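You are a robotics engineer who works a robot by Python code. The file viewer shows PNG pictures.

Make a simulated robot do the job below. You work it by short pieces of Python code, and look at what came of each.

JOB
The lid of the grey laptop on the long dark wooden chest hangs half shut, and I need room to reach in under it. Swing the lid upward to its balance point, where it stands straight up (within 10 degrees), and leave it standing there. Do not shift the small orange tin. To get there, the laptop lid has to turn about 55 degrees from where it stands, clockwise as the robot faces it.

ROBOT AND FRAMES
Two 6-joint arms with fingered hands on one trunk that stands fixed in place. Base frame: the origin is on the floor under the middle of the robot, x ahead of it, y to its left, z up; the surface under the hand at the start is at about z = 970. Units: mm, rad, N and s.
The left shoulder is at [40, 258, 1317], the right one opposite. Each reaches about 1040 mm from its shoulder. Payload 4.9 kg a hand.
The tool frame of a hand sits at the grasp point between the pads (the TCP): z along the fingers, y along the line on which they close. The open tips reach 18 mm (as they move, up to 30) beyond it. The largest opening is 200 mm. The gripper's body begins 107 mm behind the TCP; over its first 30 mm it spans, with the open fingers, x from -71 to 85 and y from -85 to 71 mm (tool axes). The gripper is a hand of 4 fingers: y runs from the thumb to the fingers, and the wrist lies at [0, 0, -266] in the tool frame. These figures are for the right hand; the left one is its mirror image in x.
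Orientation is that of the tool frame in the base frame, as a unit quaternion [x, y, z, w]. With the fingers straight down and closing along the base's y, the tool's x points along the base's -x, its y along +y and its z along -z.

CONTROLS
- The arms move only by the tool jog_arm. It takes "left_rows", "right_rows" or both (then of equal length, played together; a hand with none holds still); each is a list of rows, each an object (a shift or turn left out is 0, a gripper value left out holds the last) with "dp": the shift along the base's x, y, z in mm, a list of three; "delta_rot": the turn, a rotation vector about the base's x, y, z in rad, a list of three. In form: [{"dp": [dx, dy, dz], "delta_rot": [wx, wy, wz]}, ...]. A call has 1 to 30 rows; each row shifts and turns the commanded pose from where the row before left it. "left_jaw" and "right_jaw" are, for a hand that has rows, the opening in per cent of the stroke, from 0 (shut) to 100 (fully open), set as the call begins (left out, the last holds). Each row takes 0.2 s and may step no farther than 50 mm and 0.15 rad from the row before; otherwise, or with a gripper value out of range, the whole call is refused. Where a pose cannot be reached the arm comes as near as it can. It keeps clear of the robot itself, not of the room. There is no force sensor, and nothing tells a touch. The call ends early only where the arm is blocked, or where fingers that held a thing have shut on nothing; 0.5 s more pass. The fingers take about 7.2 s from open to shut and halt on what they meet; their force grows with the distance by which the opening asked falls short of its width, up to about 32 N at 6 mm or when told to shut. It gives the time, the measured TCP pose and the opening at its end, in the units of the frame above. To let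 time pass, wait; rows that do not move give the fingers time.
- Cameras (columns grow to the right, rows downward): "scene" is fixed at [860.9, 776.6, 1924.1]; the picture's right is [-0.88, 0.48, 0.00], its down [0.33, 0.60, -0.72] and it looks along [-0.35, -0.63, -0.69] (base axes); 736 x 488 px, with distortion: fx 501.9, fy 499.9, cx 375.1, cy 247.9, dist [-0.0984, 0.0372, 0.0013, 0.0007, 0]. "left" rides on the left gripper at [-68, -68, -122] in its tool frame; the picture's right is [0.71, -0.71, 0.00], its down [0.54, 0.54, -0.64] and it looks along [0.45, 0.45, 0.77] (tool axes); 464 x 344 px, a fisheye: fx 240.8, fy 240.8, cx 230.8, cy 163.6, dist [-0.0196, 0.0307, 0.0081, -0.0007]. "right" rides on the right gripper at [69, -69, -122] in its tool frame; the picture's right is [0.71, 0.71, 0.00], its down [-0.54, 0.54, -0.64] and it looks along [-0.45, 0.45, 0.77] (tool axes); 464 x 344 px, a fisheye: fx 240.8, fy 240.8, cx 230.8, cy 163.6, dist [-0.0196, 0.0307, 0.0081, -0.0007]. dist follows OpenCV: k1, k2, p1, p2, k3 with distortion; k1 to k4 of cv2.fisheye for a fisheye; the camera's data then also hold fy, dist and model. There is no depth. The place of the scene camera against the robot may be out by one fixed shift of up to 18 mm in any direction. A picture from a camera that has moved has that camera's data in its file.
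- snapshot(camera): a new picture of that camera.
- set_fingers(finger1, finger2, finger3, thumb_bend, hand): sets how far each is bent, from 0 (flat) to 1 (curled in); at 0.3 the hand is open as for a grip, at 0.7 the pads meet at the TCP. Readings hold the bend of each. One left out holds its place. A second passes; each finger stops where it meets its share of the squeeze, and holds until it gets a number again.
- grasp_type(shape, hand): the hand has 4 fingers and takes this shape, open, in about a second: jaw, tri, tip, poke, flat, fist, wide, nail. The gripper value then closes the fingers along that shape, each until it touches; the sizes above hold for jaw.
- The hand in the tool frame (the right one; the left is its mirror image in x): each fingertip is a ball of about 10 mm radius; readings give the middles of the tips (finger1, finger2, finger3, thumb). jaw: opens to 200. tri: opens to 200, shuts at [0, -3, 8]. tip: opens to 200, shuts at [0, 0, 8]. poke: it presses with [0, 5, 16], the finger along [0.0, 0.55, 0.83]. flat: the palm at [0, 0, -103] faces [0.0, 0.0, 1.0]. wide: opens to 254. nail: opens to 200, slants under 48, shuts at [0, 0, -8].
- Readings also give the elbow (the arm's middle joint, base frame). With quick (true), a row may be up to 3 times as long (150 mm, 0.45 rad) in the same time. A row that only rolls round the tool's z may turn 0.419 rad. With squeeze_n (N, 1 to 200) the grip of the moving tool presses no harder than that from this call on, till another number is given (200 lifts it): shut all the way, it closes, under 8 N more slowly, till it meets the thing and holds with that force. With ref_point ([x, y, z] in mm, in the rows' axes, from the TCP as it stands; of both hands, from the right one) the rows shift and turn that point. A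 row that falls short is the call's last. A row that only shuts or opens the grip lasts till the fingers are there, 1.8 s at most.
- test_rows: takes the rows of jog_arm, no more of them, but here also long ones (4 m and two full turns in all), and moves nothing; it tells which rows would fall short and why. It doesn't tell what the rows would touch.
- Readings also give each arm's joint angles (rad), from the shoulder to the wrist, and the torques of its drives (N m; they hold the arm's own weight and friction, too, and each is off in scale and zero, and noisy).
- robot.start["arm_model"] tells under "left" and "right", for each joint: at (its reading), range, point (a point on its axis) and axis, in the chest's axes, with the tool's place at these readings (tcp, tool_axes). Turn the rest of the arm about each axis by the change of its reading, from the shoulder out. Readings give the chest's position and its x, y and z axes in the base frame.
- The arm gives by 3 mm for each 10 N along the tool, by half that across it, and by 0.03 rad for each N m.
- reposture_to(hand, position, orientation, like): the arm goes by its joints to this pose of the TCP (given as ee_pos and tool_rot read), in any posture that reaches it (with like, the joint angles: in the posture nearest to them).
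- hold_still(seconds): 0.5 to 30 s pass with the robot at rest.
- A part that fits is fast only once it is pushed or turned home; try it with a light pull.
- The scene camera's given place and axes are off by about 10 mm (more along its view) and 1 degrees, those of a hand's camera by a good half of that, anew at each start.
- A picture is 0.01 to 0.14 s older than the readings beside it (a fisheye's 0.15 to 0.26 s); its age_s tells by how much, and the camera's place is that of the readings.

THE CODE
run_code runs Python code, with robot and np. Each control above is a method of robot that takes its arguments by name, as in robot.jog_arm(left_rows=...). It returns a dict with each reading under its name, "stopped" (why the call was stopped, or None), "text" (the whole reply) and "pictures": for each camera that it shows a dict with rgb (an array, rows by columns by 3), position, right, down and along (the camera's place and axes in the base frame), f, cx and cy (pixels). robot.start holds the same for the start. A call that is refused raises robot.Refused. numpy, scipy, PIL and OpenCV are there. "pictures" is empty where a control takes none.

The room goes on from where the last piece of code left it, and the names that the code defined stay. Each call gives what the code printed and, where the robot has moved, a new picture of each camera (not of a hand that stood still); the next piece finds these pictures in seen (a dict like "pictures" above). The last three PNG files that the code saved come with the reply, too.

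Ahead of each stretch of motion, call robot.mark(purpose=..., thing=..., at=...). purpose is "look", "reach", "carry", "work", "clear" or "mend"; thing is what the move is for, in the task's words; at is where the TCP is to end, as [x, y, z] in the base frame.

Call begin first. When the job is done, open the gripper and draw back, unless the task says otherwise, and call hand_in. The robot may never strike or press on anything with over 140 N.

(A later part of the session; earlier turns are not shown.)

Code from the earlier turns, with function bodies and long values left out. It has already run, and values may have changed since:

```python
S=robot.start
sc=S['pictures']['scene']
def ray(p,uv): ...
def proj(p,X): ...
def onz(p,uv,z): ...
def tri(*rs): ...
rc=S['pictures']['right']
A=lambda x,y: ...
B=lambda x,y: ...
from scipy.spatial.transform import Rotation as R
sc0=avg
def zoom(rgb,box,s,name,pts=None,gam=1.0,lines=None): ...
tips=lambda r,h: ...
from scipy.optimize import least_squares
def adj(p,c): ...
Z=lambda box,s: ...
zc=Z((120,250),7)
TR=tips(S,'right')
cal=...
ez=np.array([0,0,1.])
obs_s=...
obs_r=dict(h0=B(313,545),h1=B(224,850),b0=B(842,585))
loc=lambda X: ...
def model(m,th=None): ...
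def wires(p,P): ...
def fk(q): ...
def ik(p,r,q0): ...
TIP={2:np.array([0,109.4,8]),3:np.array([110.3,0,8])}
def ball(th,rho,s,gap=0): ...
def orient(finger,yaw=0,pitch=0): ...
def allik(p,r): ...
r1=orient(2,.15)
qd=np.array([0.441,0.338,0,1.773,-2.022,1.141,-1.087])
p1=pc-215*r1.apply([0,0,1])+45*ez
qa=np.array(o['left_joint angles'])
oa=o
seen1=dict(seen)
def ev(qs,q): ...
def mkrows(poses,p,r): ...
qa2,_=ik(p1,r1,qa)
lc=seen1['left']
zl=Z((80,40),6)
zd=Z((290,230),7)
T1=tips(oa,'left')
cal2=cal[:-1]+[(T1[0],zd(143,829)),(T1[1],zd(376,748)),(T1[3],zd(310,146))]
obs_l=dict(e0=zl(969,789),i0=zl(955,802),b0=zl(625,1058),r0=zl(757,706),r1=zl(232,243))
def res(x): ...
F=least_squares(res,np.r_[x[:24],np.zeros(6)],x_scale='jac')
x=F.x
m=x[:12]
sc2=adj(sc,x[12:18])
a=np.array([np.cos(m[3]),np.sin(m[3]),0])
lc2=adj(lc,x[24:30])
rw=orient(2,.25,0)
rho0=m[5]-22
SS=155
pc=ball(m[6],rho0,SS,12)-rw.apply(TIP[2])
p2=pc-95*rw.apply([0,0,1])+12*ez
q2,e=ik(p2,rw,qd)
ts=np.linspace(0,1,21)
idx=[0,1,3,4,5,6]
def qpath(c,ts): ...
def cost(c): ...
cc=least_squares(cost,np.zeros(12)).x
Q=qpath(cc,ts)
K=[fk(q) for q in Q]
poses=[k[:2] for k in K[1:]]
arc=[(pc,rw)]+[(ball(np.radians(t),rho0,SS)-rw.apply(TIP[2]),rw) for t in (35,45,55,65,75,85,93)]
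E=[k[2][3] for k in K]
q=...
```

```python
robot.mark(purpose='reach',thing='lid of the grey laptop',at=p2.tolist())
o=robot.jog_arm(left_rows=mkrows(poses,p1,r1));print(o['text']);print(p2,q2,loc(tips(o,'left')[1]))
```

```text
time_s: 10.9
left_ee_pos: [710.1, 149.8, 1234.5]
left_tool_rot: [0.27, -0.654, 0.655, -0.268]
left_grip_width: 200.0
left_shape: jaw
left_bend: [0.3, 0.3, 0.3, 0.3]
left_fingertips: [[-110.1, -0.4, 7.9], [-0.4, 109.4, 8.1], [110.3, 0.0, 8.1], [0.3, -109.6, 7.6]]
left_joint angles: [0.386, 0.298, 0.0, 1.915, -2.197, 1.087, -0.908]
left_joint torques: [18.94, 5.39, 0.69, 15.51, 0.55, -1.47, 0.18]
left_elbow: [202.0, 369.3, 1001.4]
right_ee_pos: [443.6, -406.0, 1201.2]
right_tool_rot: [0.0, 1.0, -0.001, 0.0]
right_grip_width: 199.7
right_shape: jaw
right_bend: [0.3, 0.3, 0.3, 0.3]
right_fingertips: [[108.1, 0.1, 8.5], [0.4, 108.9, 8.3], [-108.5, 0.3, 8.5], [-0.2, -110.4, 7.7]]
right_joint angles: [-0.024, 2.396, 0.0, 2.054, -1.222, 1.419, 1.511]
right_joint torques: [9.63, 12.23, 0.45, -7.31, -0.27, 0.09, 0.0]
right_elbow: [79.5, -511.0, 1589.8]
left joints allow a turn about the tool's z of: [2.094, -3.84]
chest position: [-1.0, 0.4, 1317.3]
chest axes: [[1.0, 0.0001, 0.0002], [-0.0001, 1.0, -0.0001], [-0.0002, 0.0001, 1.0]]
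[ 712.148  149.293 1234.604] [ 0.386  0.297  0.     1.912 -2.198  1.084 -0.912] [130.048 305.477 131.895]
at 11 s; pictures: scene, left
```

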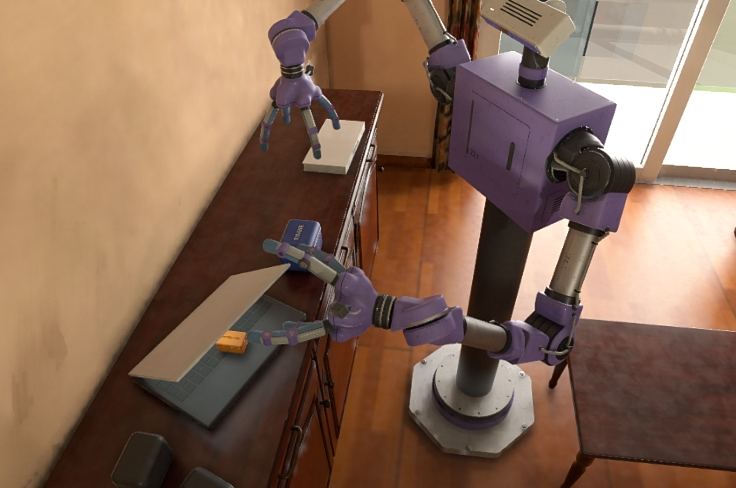

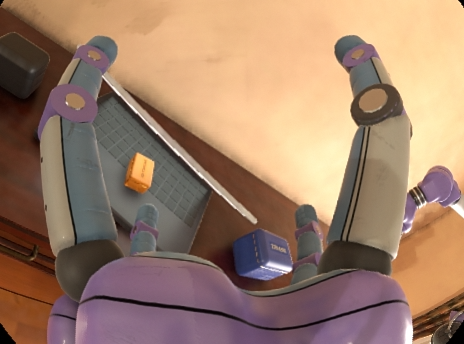

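```python
seen2=dict(seen);cp,cr=p2.copy(),rw
l2=adj(seen['left'],x[24:30])
zoom(seen['left']['rgb'],(80,50,290,260),6,'a.png',proj(l2,tips(o,'left')),.7,wires(l2,model(m)))
th0=m[6]
def pose(th,gap=0):
    s=(th-th0)/(np.pi/2-th0);r=orient(2,.15-.03*s,0)
    return ball(th,rho0-9*s,SS,gap)-r.apply(TIP[2]),r
Pc,Rc=pose(th0,12)
app=[(cp+(Pc-cp)*t,orient(2,.25-.1*t,0)) for t in (.12,.32,.53,.72,.87,1)]
lift=[pose(th0,7),pose(th0,2)]+[pose(np.radians(t)) for t in [35.5,37,39,41.5,44,46.5,49,51.5,54,56.5,59,61.5,63]]
for P,r_ in app+lift[:4]:print(loc(P+r_.apply(TIP[2])))
print('edge',loc(model(m)['i0']))
print(robot.test_rows(left_rows=mkrows(app+lift+[pose(np.radians(t)) for t in (70,80,90,95)],cp,cr))['text'])
```

```text
[134.318 293.065 130.557]
[139.019 274.651 128.157]
[143.955 255.32  125.637]
[148.421 237.833 123.357]
[151.945 224.029 121.557]
[155.    212.068 119.997]
[155.    209.222 124.109]
[155.    206.377 128.221]
[155.    203.259 132.7  ]
[155.    199.521 137.828]
edge [  0.    217.64  150.607]
every row is in reach
left fingertips at the last pose, as now bent (base frame): [[985.0, -49.0, 1336.0], [898.0, -116.0, 1226.0], [810.0, -182.0, 1336.0], [898.0, -116.0, 1446.0]]
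at 11 s; pictures: scene, a.png
```

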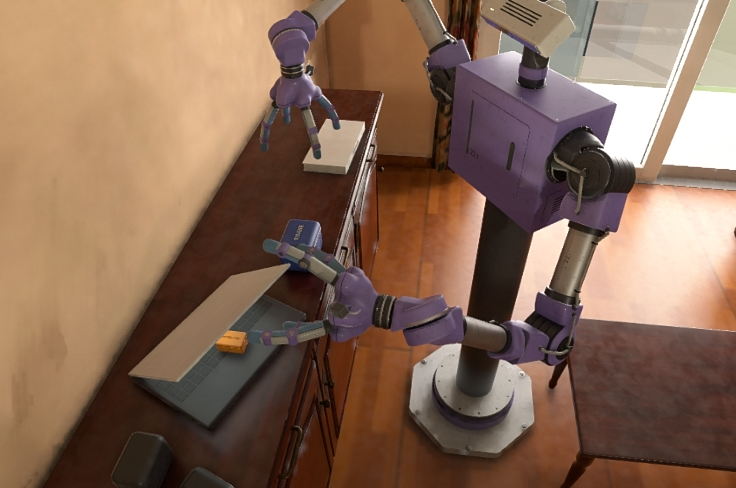

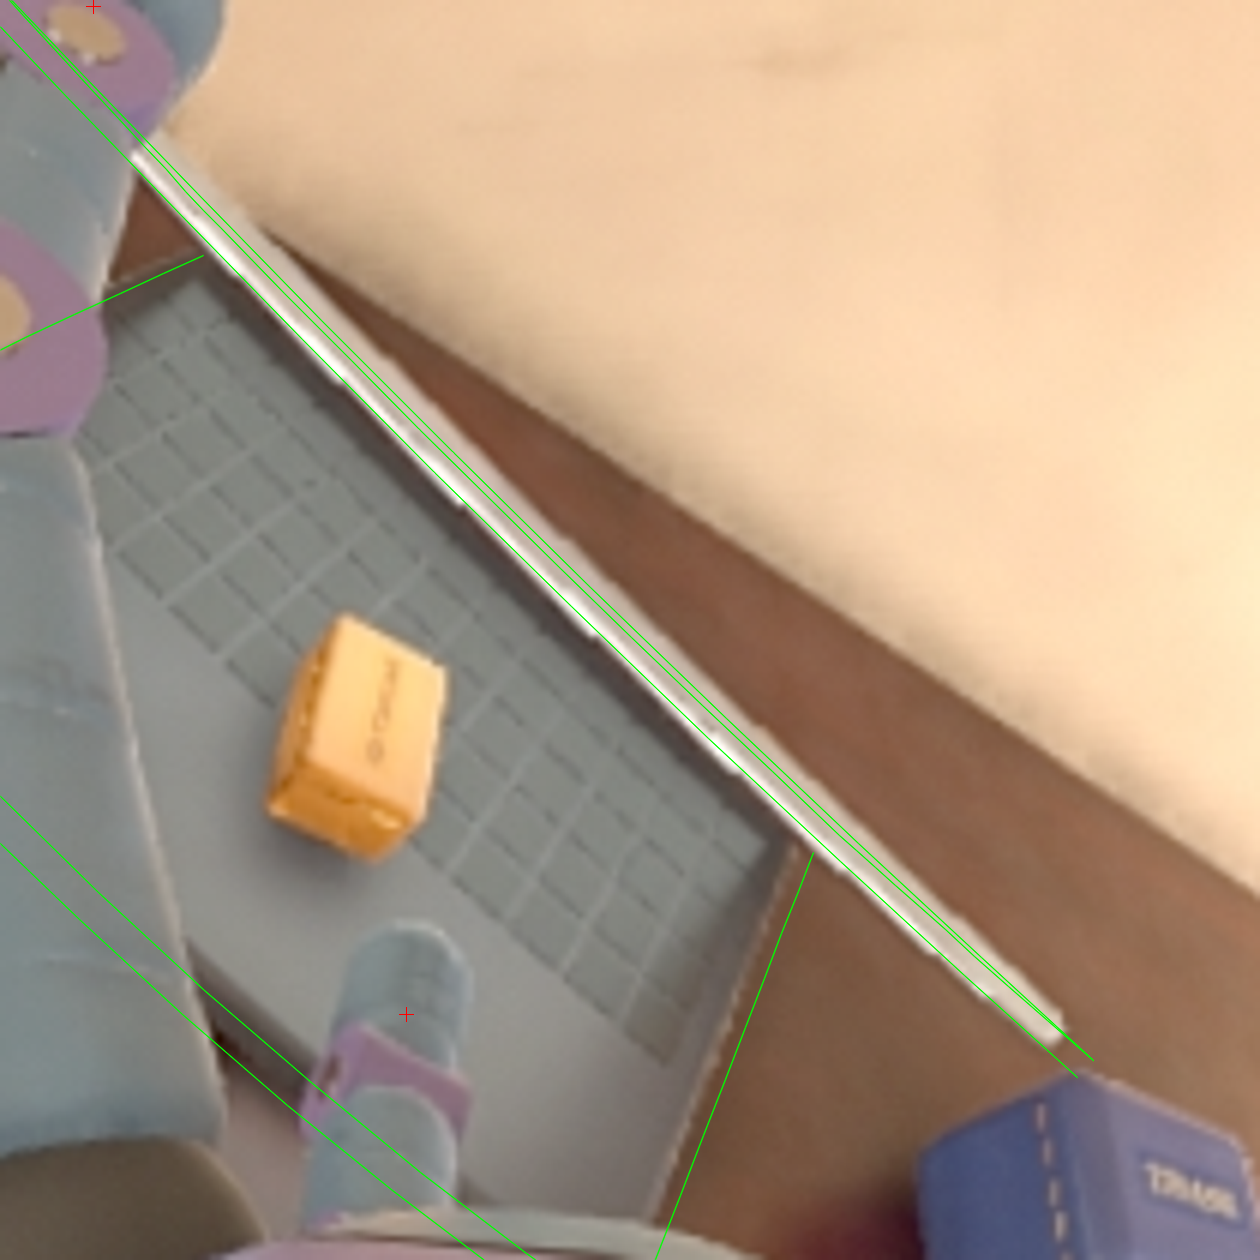

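```python
sn=robot.snapshot(camera='left');lb=sn['pictures']['left'];print(lb['position'],seen2['left']['position'],lb['age_s'],np.abs(lb['rgb'].astype(float)-seen2['left']['rgb']).mean())
zoom(lb['rgb'],(80,50,290,260),6,'a.png',proj(lb,tips(o,'left')),.7,wires(lb,model(m)))
zoom(lb['rgb'],(60,20,400,290),4,'b.png',proj(lb,tips(o,'left')),.7)
```

```text
[ 675.1  283.7 1303.2] [ 675.1  283.7 1303.2] 0.253 1.980035418337343
at 11 s; pictures: a.png, b.png
```

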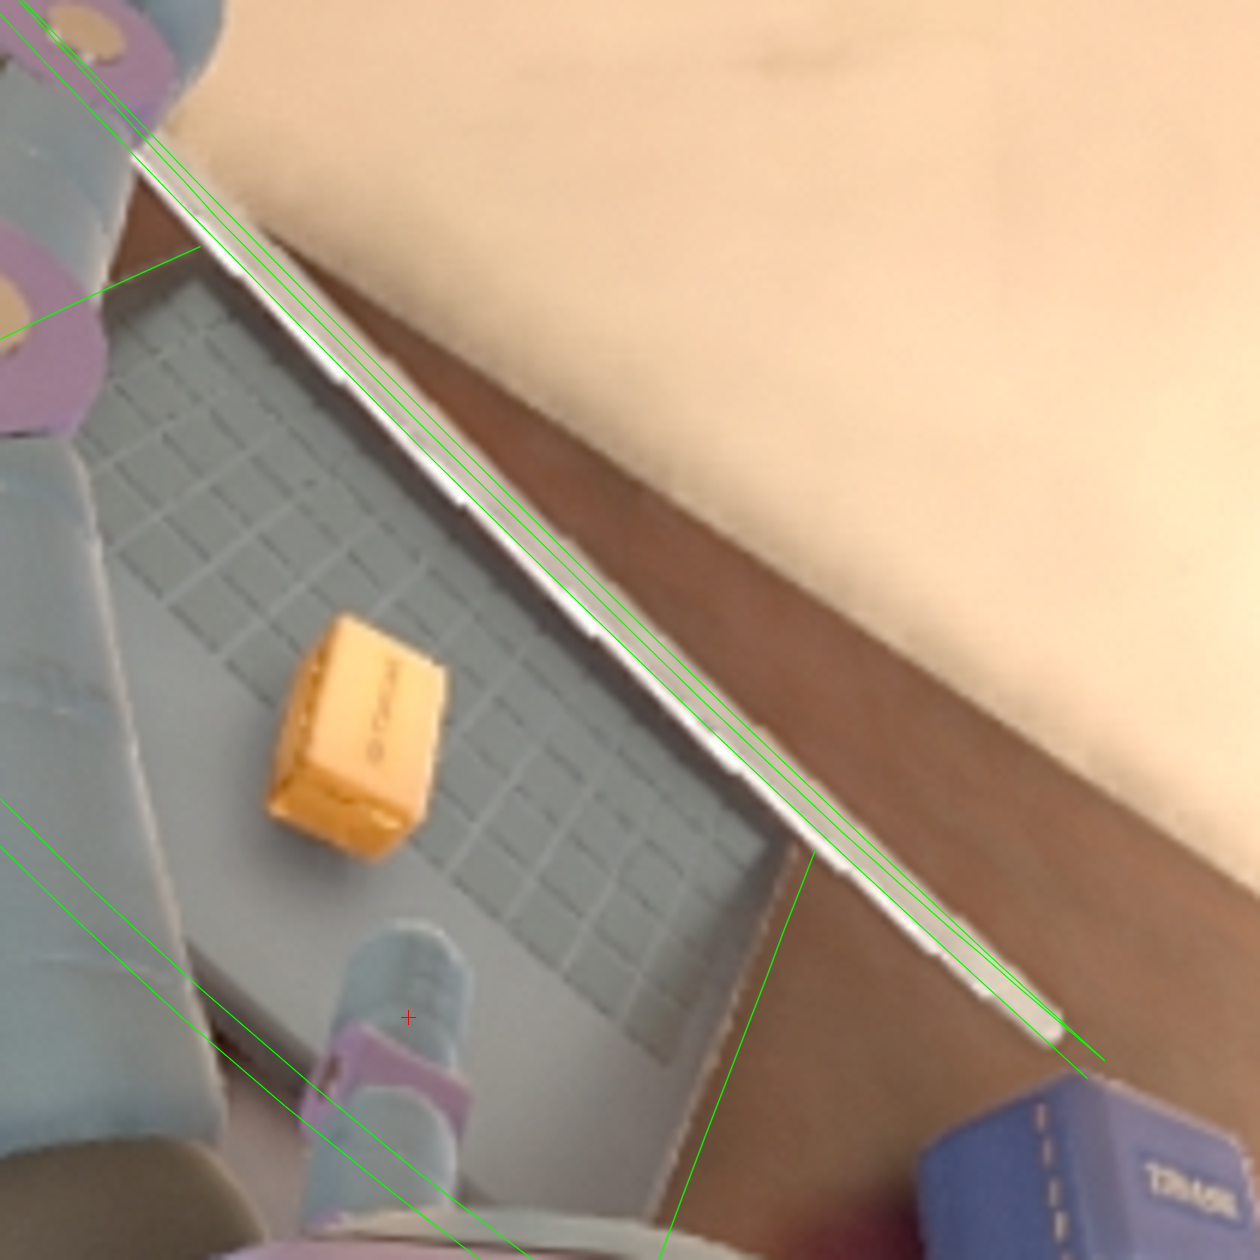

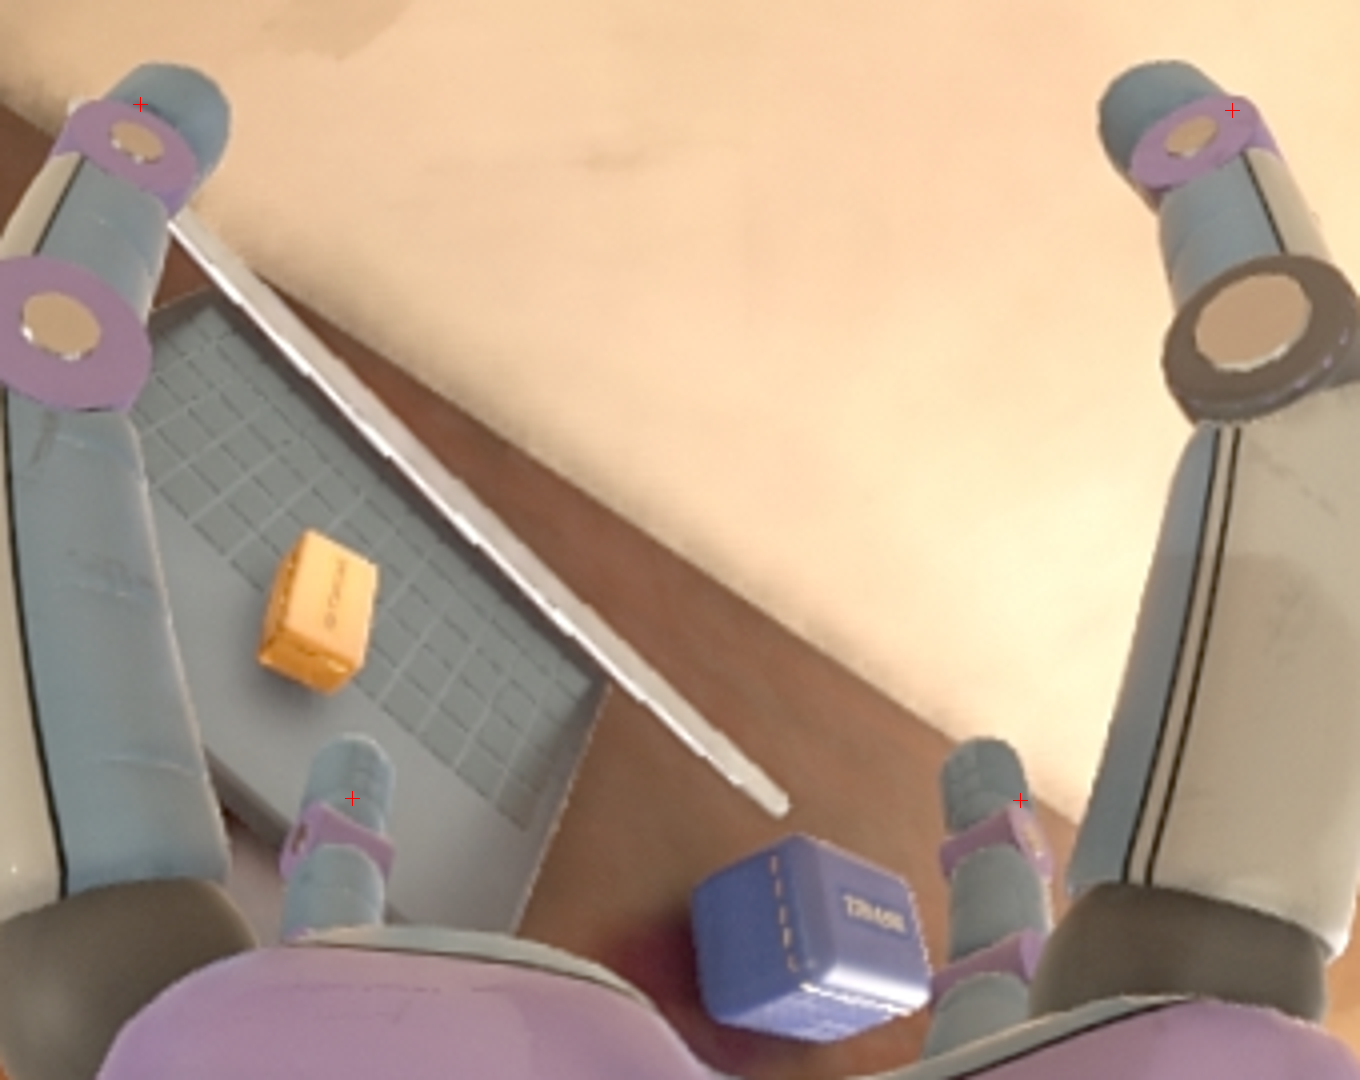

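```python
def adjc(p,g):
    M=np.stack([p['right'],p['down'],p['along']],1);return adj(p,np.r_[M@g[:3],M@g[3:]])
ze=Z((60,20),4);zf=Z((80,50),6);T2=tips(o,'left')
call=[(T2[0],ze(172,120)),(T2[1],ze(352,776)),(T2[2],ze(983,778)),(T2[3],ze(1157,118))]
calr=[(TR[0],(358,41)),(TR[1],(310,216)),(TR[2],(145,217)),(TR[3],(96,43))]
print(proj(rc,TR))
obs_l2=dict(e0=zf(1067,1027),i0=zf(1052,1047),r0=zf(797,846),e1=ze(75,96))
def res(x):
    m=x[:12];c=x[12:18];d=x[18:24];g=x[24:30];P=model(m);s=adj(sc,c);r=adjc(rc,d);l=adjc(lc,g);l2=adjc(lb,g);o=[]
    for X,uv in cal2:o+=list((proj(s,X)[0]-uv)/1.0)
    for X,uv in call:o+=list((proj(l2,X)[0]-uv)/1.5)
    for k,uv in obs_s.items():o+=list((proj(s,P[k])[0]-uv)/.6)
    for k,uv in obs_r.items():o+=list((proj(r,P[k])[0]-uv)/1.)
    for k,uv in obs_l.items():o+=list((proj(l,P[k])[0]-uv)/(.6 if k[0]!='r' else 1.5))
    for k,uv in obs_l2.items():o+=list((proj(l2,P[k])[0]-uv)/(.7 if k[0]!='r' else 1.5))
    o+=list(c[:3]/12)+list(c[3:]/.015)+list(d[:3]/7)+list(d[3:]/.01)+list(g[:3]/8)+list(g[3:]/.01)+[(m[7]-970)/5,m[9]/8,m[10]/8,(m[11]-6)/2]
    return np.array(o)
F=least_squares(res,np.r_[x[:18],np.zeros(12)],x_scale='jac');x=F.x;print(x,F.fun.round(1),np.degrees(x[6]))
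print(np.sqrt(np.diag(np.linalg.inv(F.jac.T@F.jac)))[:12])
m=x[:12];sc2=adj(sc,x[12:18]);H=m[:3];a=np.array([np.cos(m[3]),np.sin(m[3]),0]);f=np.cross(ez,a);gl=x[24:30]
print(model(m)['i0'],model(m)['i1'],loc(T2[1]))
zoom(lb['rgb'],(60,20,400,290),4,'b.png',proj(adjc(lb,gl),T2),.7,wires(adjc(lb,gl),model(m)))
```

```text
[[363.312  45.99 ]
 [313.384 217.893]
 [147.598 217.798]
 [ 92.256  44.862]]
[ 759.888 -181.693  994.706    0.539  340.698  261.52     0.606  970.943
  232.782    8.819    1.625    5.318   -9.568   -2.413   -7.304   -0.014
   -0.016   -0.008    0.287    0.838   -1.702    0.001    0.004    0.001
    6.276    7.139  -14.14     0.017   -0.008   -0.004] [ 0.2 -0.1  1.3  1.5 -0.9 -0.2 -0.2  0.6  0.4 -0.5  1.  -0.1  0.3 -0.
 -0.1 -2.1 -0.2 -0.9 -0.  -0.2 -0.7  0.1 -0.  -1.   0.4 -0.1 -0.5 -0.
  0.  -0.4 -0.1  0.5 -0.3  0.3 -0.4 -0.5 -0.1  0.5 -0.2  0.3 -0.7 -0.8
  0.3  1.6  0.6 -0.2 -0.5 -0.   0.2 -0.4  0.4  0.3 -2.4 -1.6 -1.6 -1.6
 -0.4 -1.3 -0.5  0.6  0.2 -0.1  2.   2.4  1.8  1.7  1.2  0.4  1.   0.5
 -0.8 -0.2 -0.6 -0.9 -1.1 -0.5  0.   0.1 -0.2  0.1  0.4  0.1  0.8  0.9
 -1.8  1.7 -0.8 -0.4  0.2  1.1  0.2 -0.3] 34.729482324559676
[1.544 3.036 2.954 0.003 1.397 3.269 0.006 2.929 2.044 2.358 0.795 0.717]
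[ 649.529    2.741 1143.694] [ 941.885  177.678 1143.694] [129.477 302.144 130.396]
at 11 s; pictures: b.png
```

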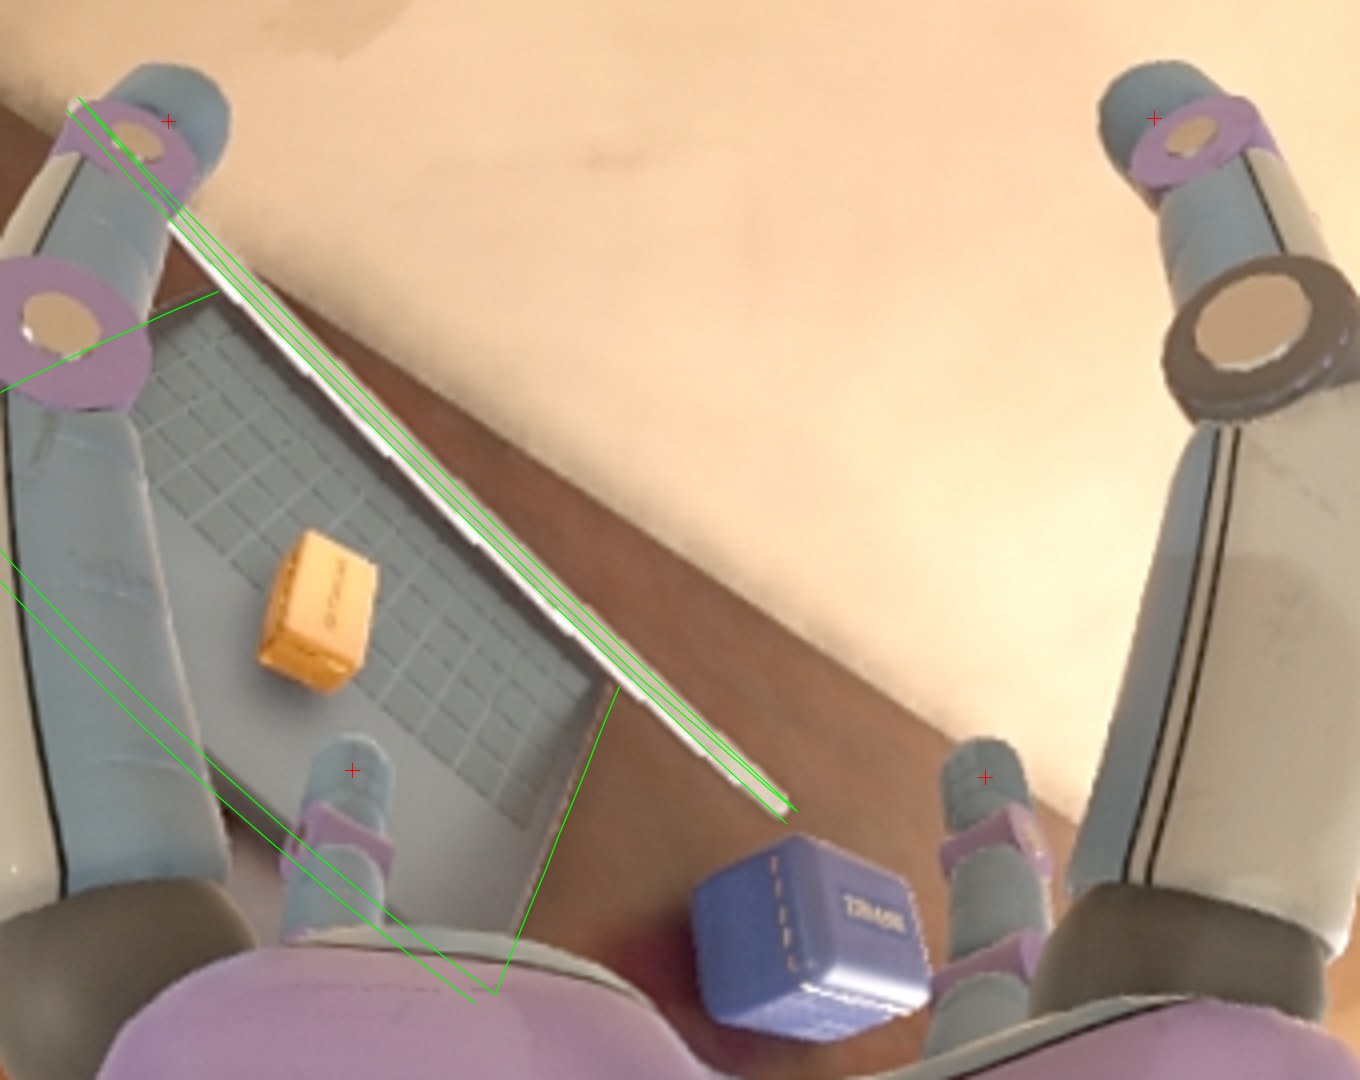

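```python
th0=m[6];rho0=m[5]-26
Pc,Rc=pose(th0,10)
app=[(cp+(Pc-cp)*t,orient(2,.25-.1*t,0)) for t in (.12,.32,.53,.72,.87,1)]
lift=[pose(th0,6),pose(th0,2)]+[pose(np.radians(t)) for t in [35.3,36.6,38.3,40.3,42.5,45,47.5,50,52.5,55,57.5,60,62,63]]
def go(poses):
    global cp,cr
    o=robot.jog_arm(left_rows=mkrows(poses,cp,cr));cp,cr=poses[-1]
    print(o['stopped'],o['time_s'],np.array(o['left_ee_pos'])-cp,o['left_fingertips'][1],o['left_joint angles'],o['left_joint torques'],loc(tips(o,'left')[1]));return o
robot.mark(purpose='reach',thing='lid of the grey laptop',at=Pc.tolist())
o=go(app)
if o['stopped'] is None and np.linalg.norm(np.array(o['left_ee_pos'])-cp)<6:
    robot.mark(purpose='work',thing='lid of the grey laptop',at=lift[-1][0].tolist())
    o=go(lift)
s_=robot.snapshot(camera='scene')['pictures']['scene']
zoom(s_['rgb'],(80,190,330,440),5,'a.png',None,.6,wires(sc2,model(m,np.radians(63))))
```

```text
None 12.5 [1.231 0.357 0.555] [-0.4, 109.4, 8.1] [0.571, 0.068, 0.0, 1.607, -2.269, 1.19, -1.162] [23.96, -0.72, -0.15, 16.47, 0.81, -0.84, 0.31] [156.884 203.935 118.348]
None 16.1 [ 0.001 -1.15  -0.914] [0.1, 109.5, 8.0] [0.812, -0.106, 0.0, 1.429, -2.492, 1.239, -1.11] [28.15, -8.09, 0.82, 17.16, 1.78, -1.54, 0.17] [154.263 114.021 200.109]
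at 16 s; pictures: scene, left, a.png
```

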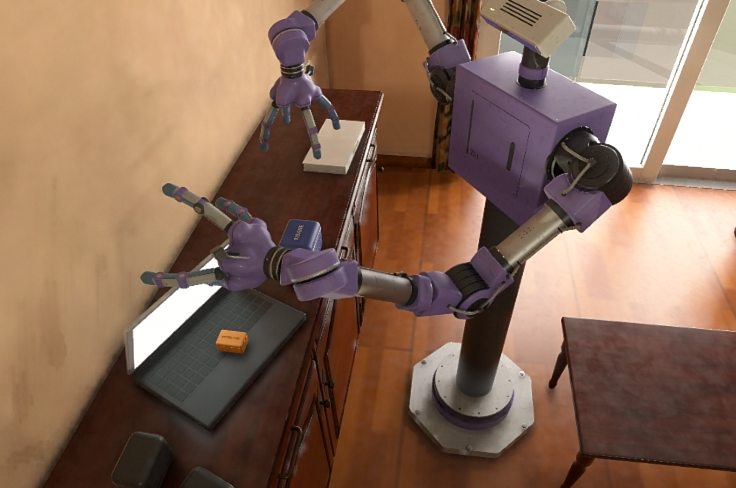

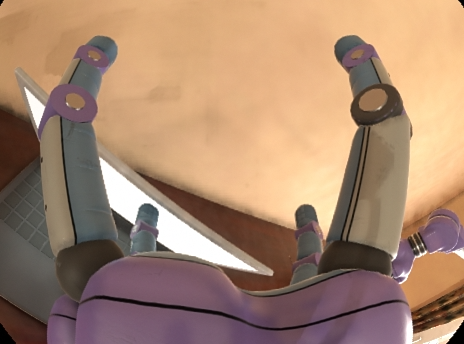

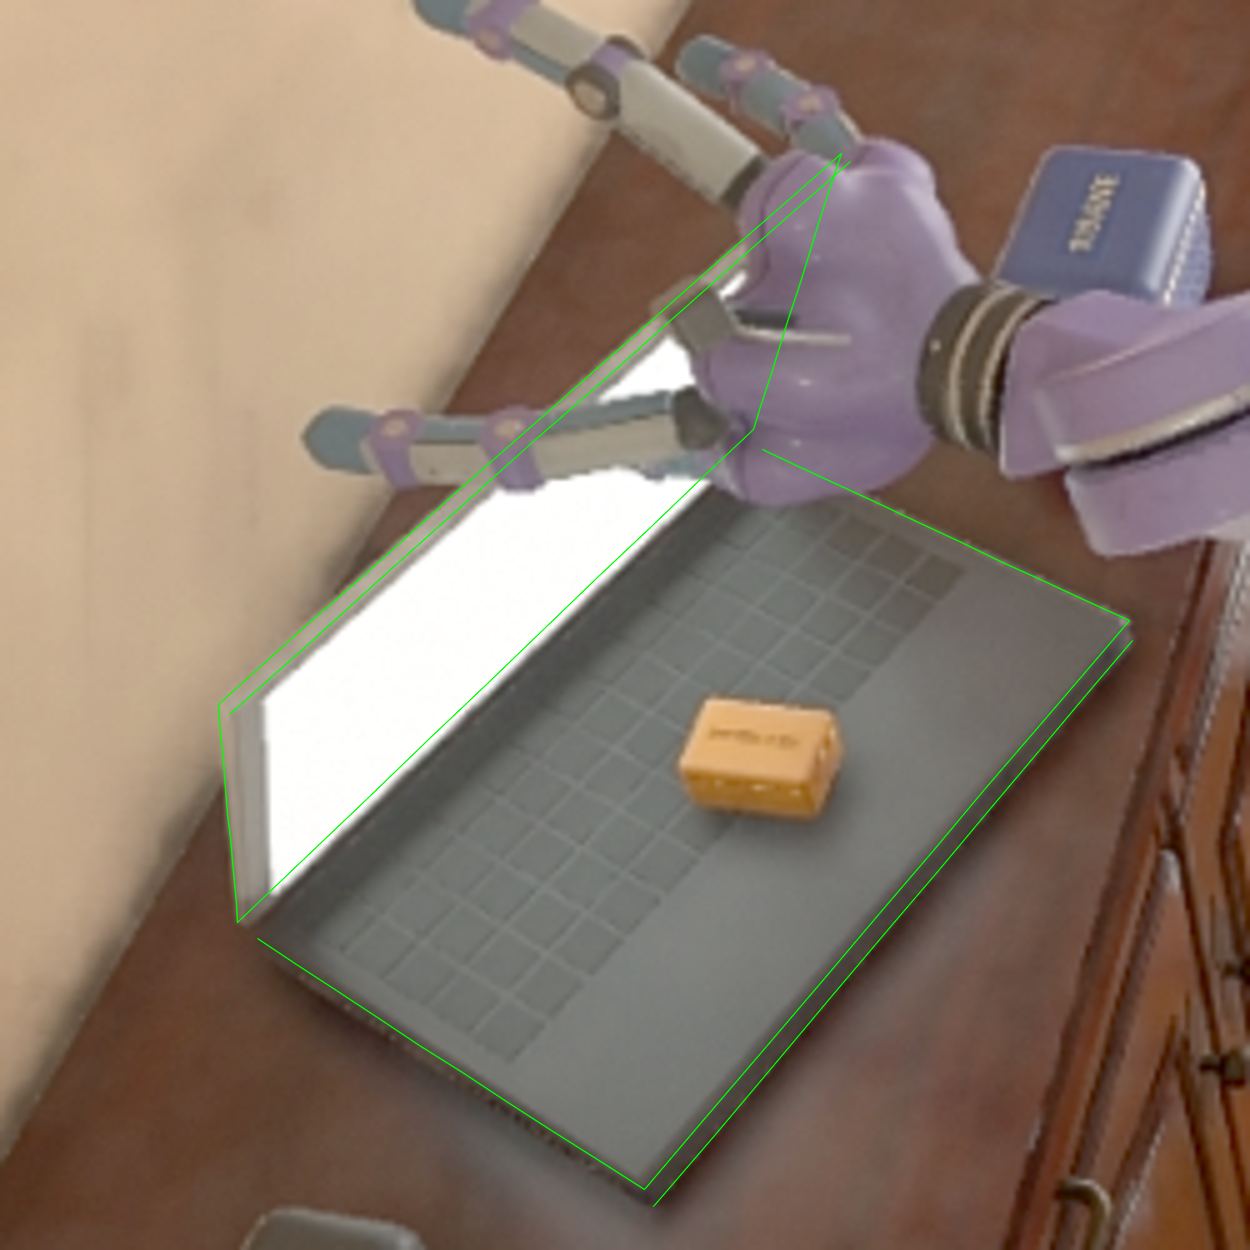

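```python
lift2=[pose(np.radians(t)) for t in [64,65.8,68,70.5,73,75.5,78,80.5,83,85.2,87,88.5,89.5,90]]
robot.mark(purpose='work',thing='lid of the grey laptop',at=lift2[-1][0].tolist())
o=go(lift2)
s_=robot.snapshot(camera='scene')['pictures']['scene'];l_=robot.snapshot(camera='left')['pictures']['left']
zoom(s_['rgb'],(50,160,330,440),4,'a.png',None,.6,wires(sc2,model(m,np.radians(90))))
zoom(l_['rgb'],(0,0,464,344),3,'b.png',None,.7,wires(adjc(l_,gl),model(m,np.radians(90))))
```

```text
None 19.4 [-0.56   1.301  1.774] [0.1, 109.5, 8.0] [1.019, -0.232, 0.0, 1.096, -2.499, 1.089, -1.147] [29.35, -8.68, -0.16, 16.34, 1.02, -0.96, 0.2] [155.207  12.638 228.112]
at 19 s; pictures: scene, left, a.png, b.png
```

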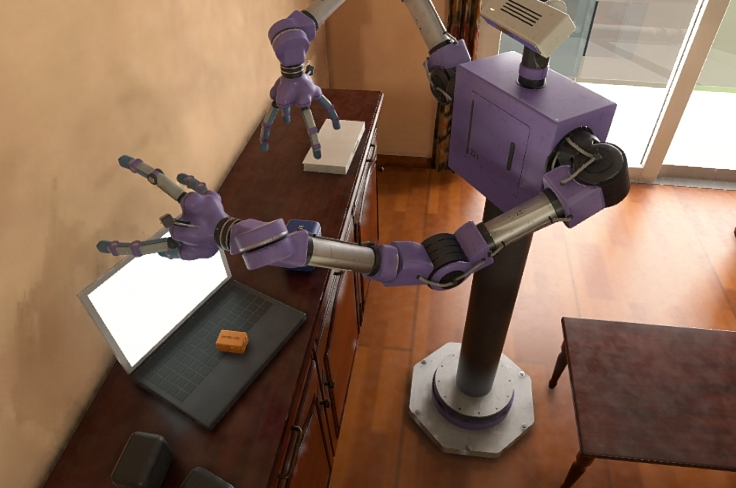

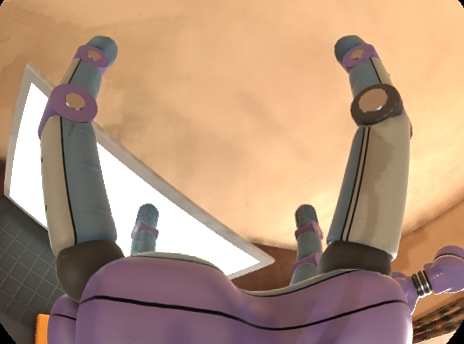

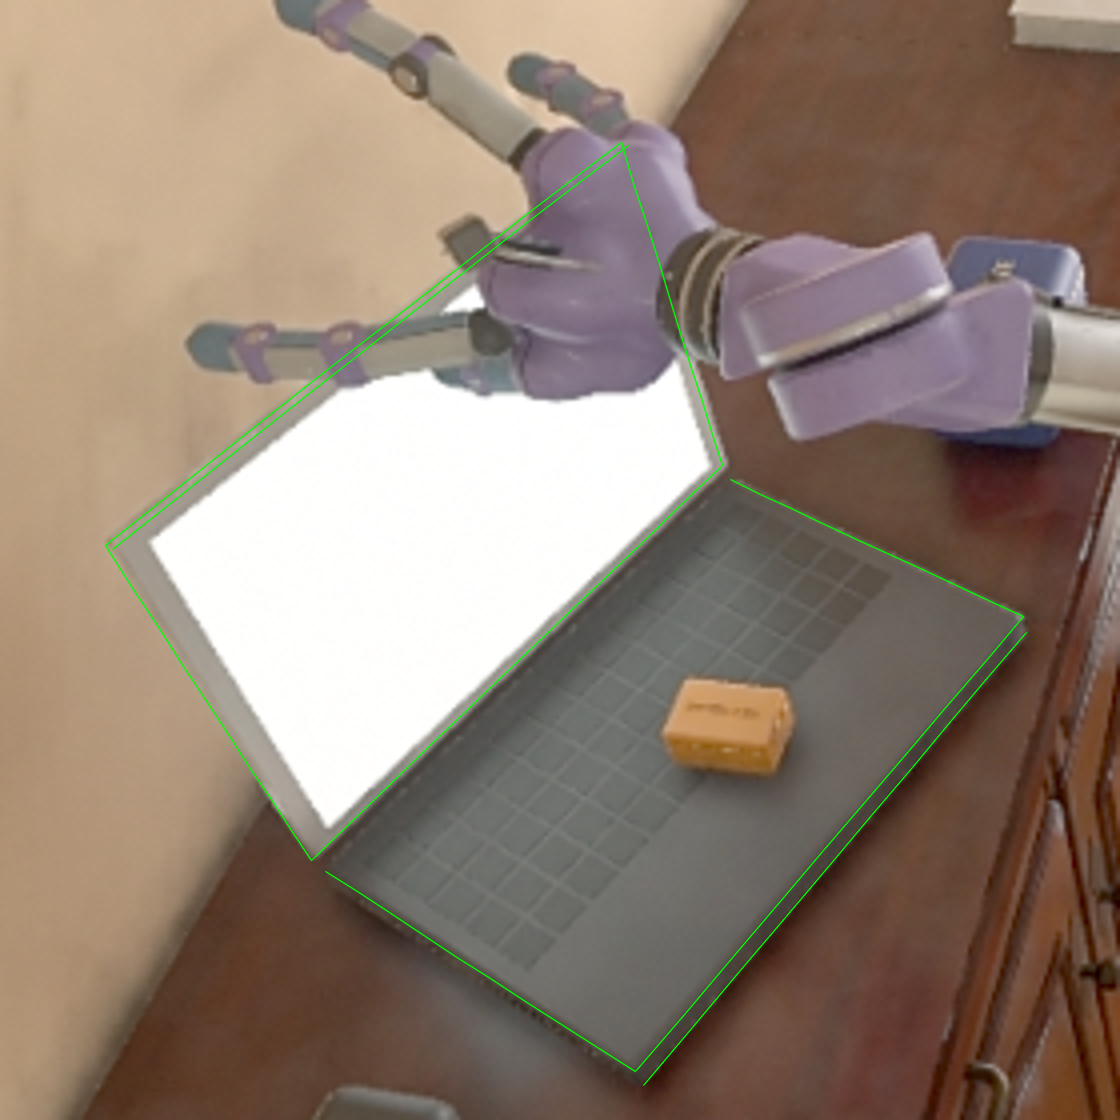

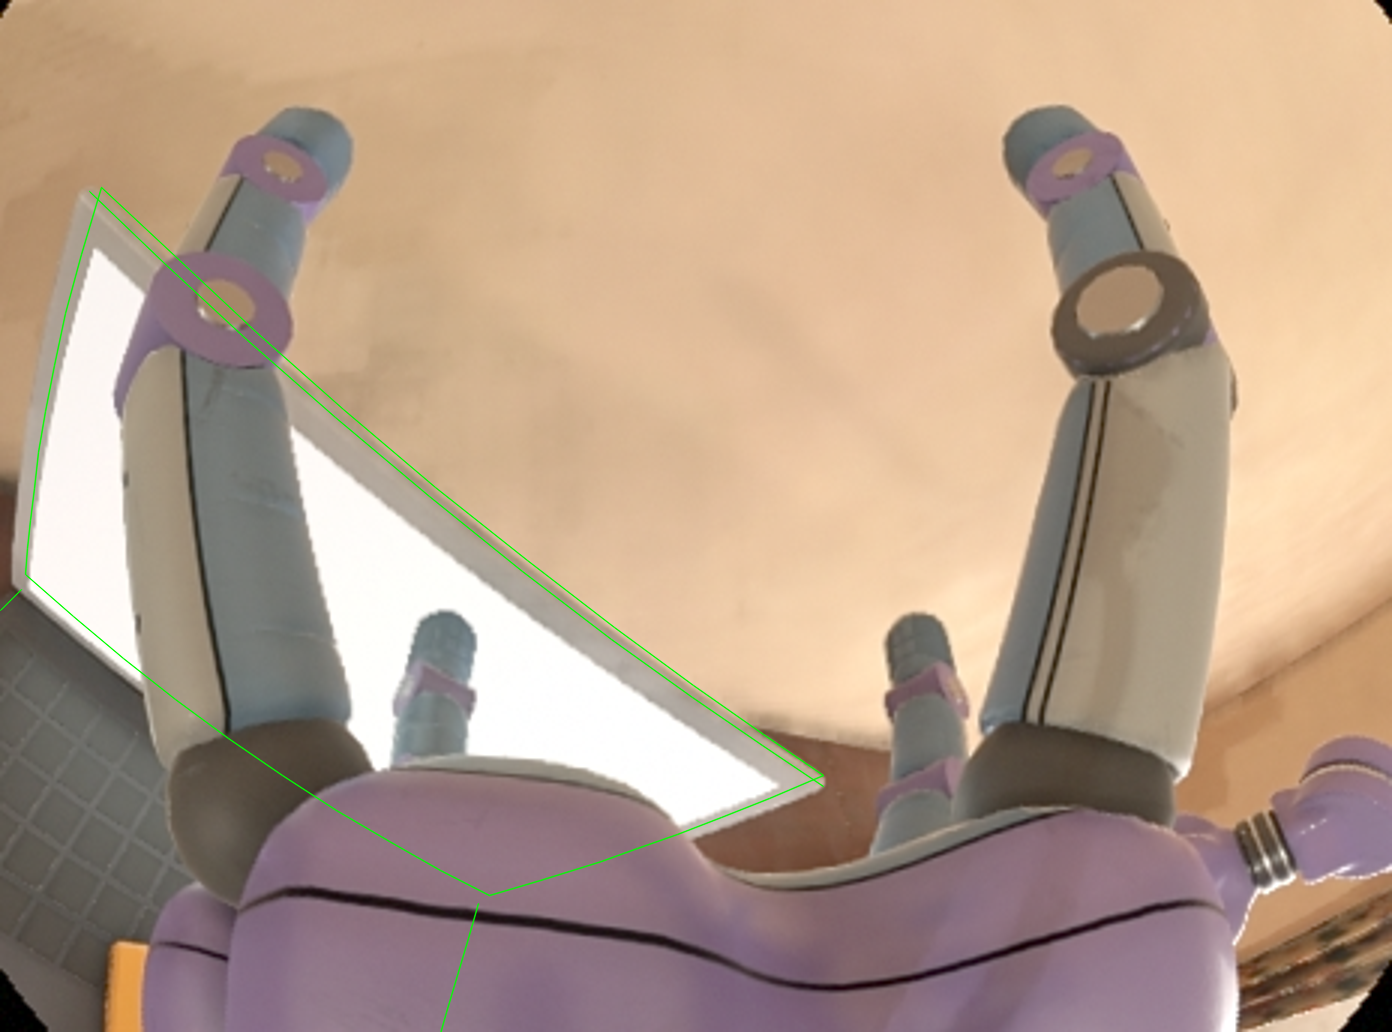

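```python
d=-cr.apply([0,0,1])
back=[(cp+d*s,cr) for s in (6,20,45,80,120,160,200,232,252,260)]
t=robot.test_rows(left_rows=mkrows(back,cp,cr))['text'];print(t)
if t.startswith('every row'):
    robot.mark(purpose='clear',thing='lid of the grey laptop',at=back[-1][0].tolist())
    o=go(back)
s_=robot.snapshot(camera='scene')['pictures']['scene']
zoom(s_['rgb'],(50,160,330,440),4,'a.png',None,.6,wires(sc2,model(m,np.radians(90))))
zoom(np.concatenate([sc0[300:440,180:320],s_['rgb'][300:440,180:320]],1),(0,0,280,140),5,'b.png',None,.6)
def tin(rgb):
    c=rgb[315:370,200:265].astype(float);k=(c[...,0]>130)&(c[...,0]>1.9*c[...,2]);ys,xs=np.nonzero(k);return xs.mean(),ys.mean(),xs.min(),xs.max(),ys.min(),ys.max()
print(tin(sc0),tin(s_['rgb']))
```

```text
every row is in reach
left fingertips at the last pose, as now bent (base frame): [[816.0, 179.0, 1331.0], [729.0, 112.0, 1222.0], [642.0, 44.0, 1331.0], [729.0, 112.0, 1441.0]]
None 21.8 [ 0.29  -0.422 -0.526] [-0.5, 109.6, 8.5] [0.639, 0.23, 0.0, 1.819, -2.276, 1.323, -0.916] [22.59, 3.03, 0.35, 12.66, 0.74, -1.24, 0.07] [124.856 267.427 225.782]
(np.float64(32.011049723756905), np.float64(23.99171270718232), np.int64(16), np.int64(46), np.int64(15), np.int64(33)) (np.float64(31.211488250652742), np.float64(22.851174934725847), np.int64(16), np.int64(46), np.int64(15), np.int64(32))
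at 22 s; pictures: scene, left, a.png, b.png
```

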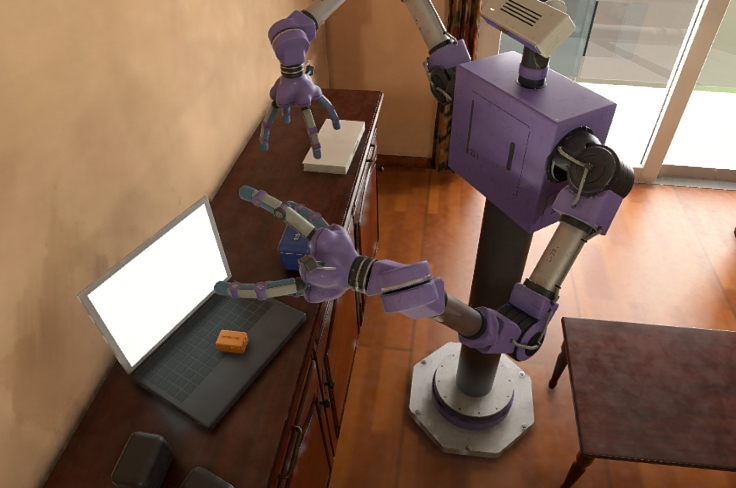

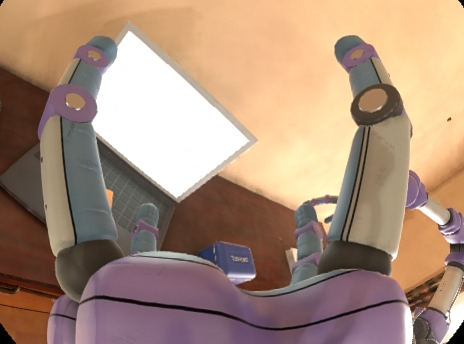

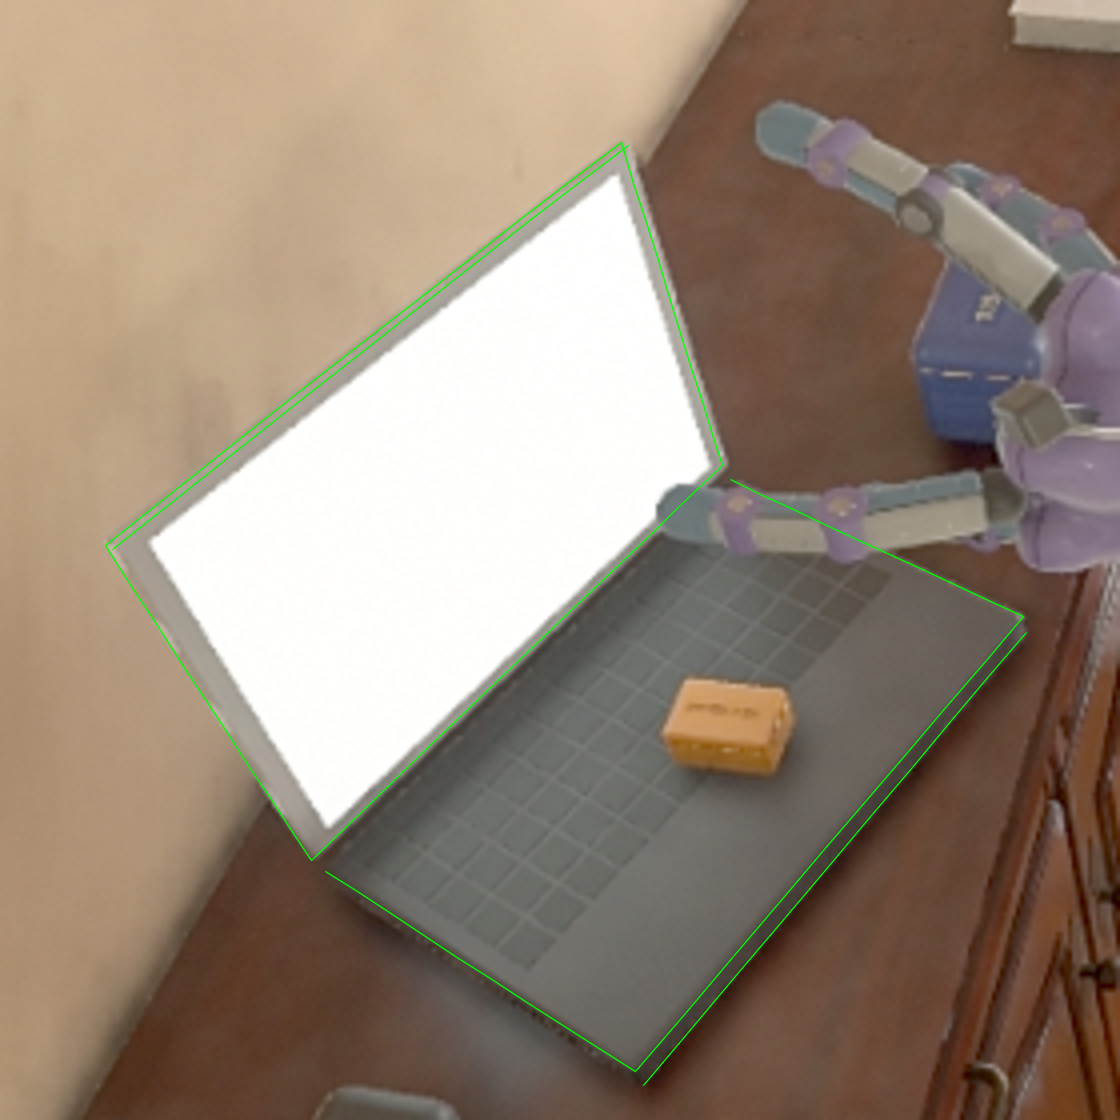

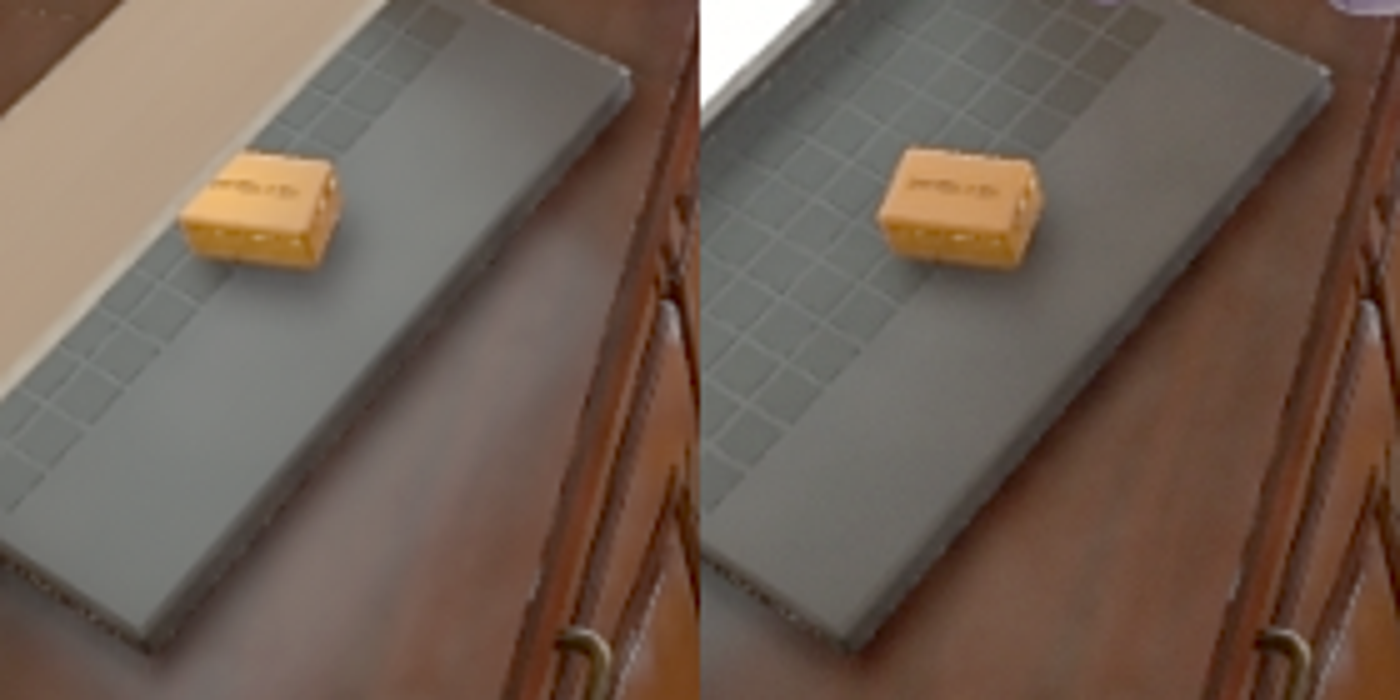

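Request:
hand_in()

```text
Handed in.
```

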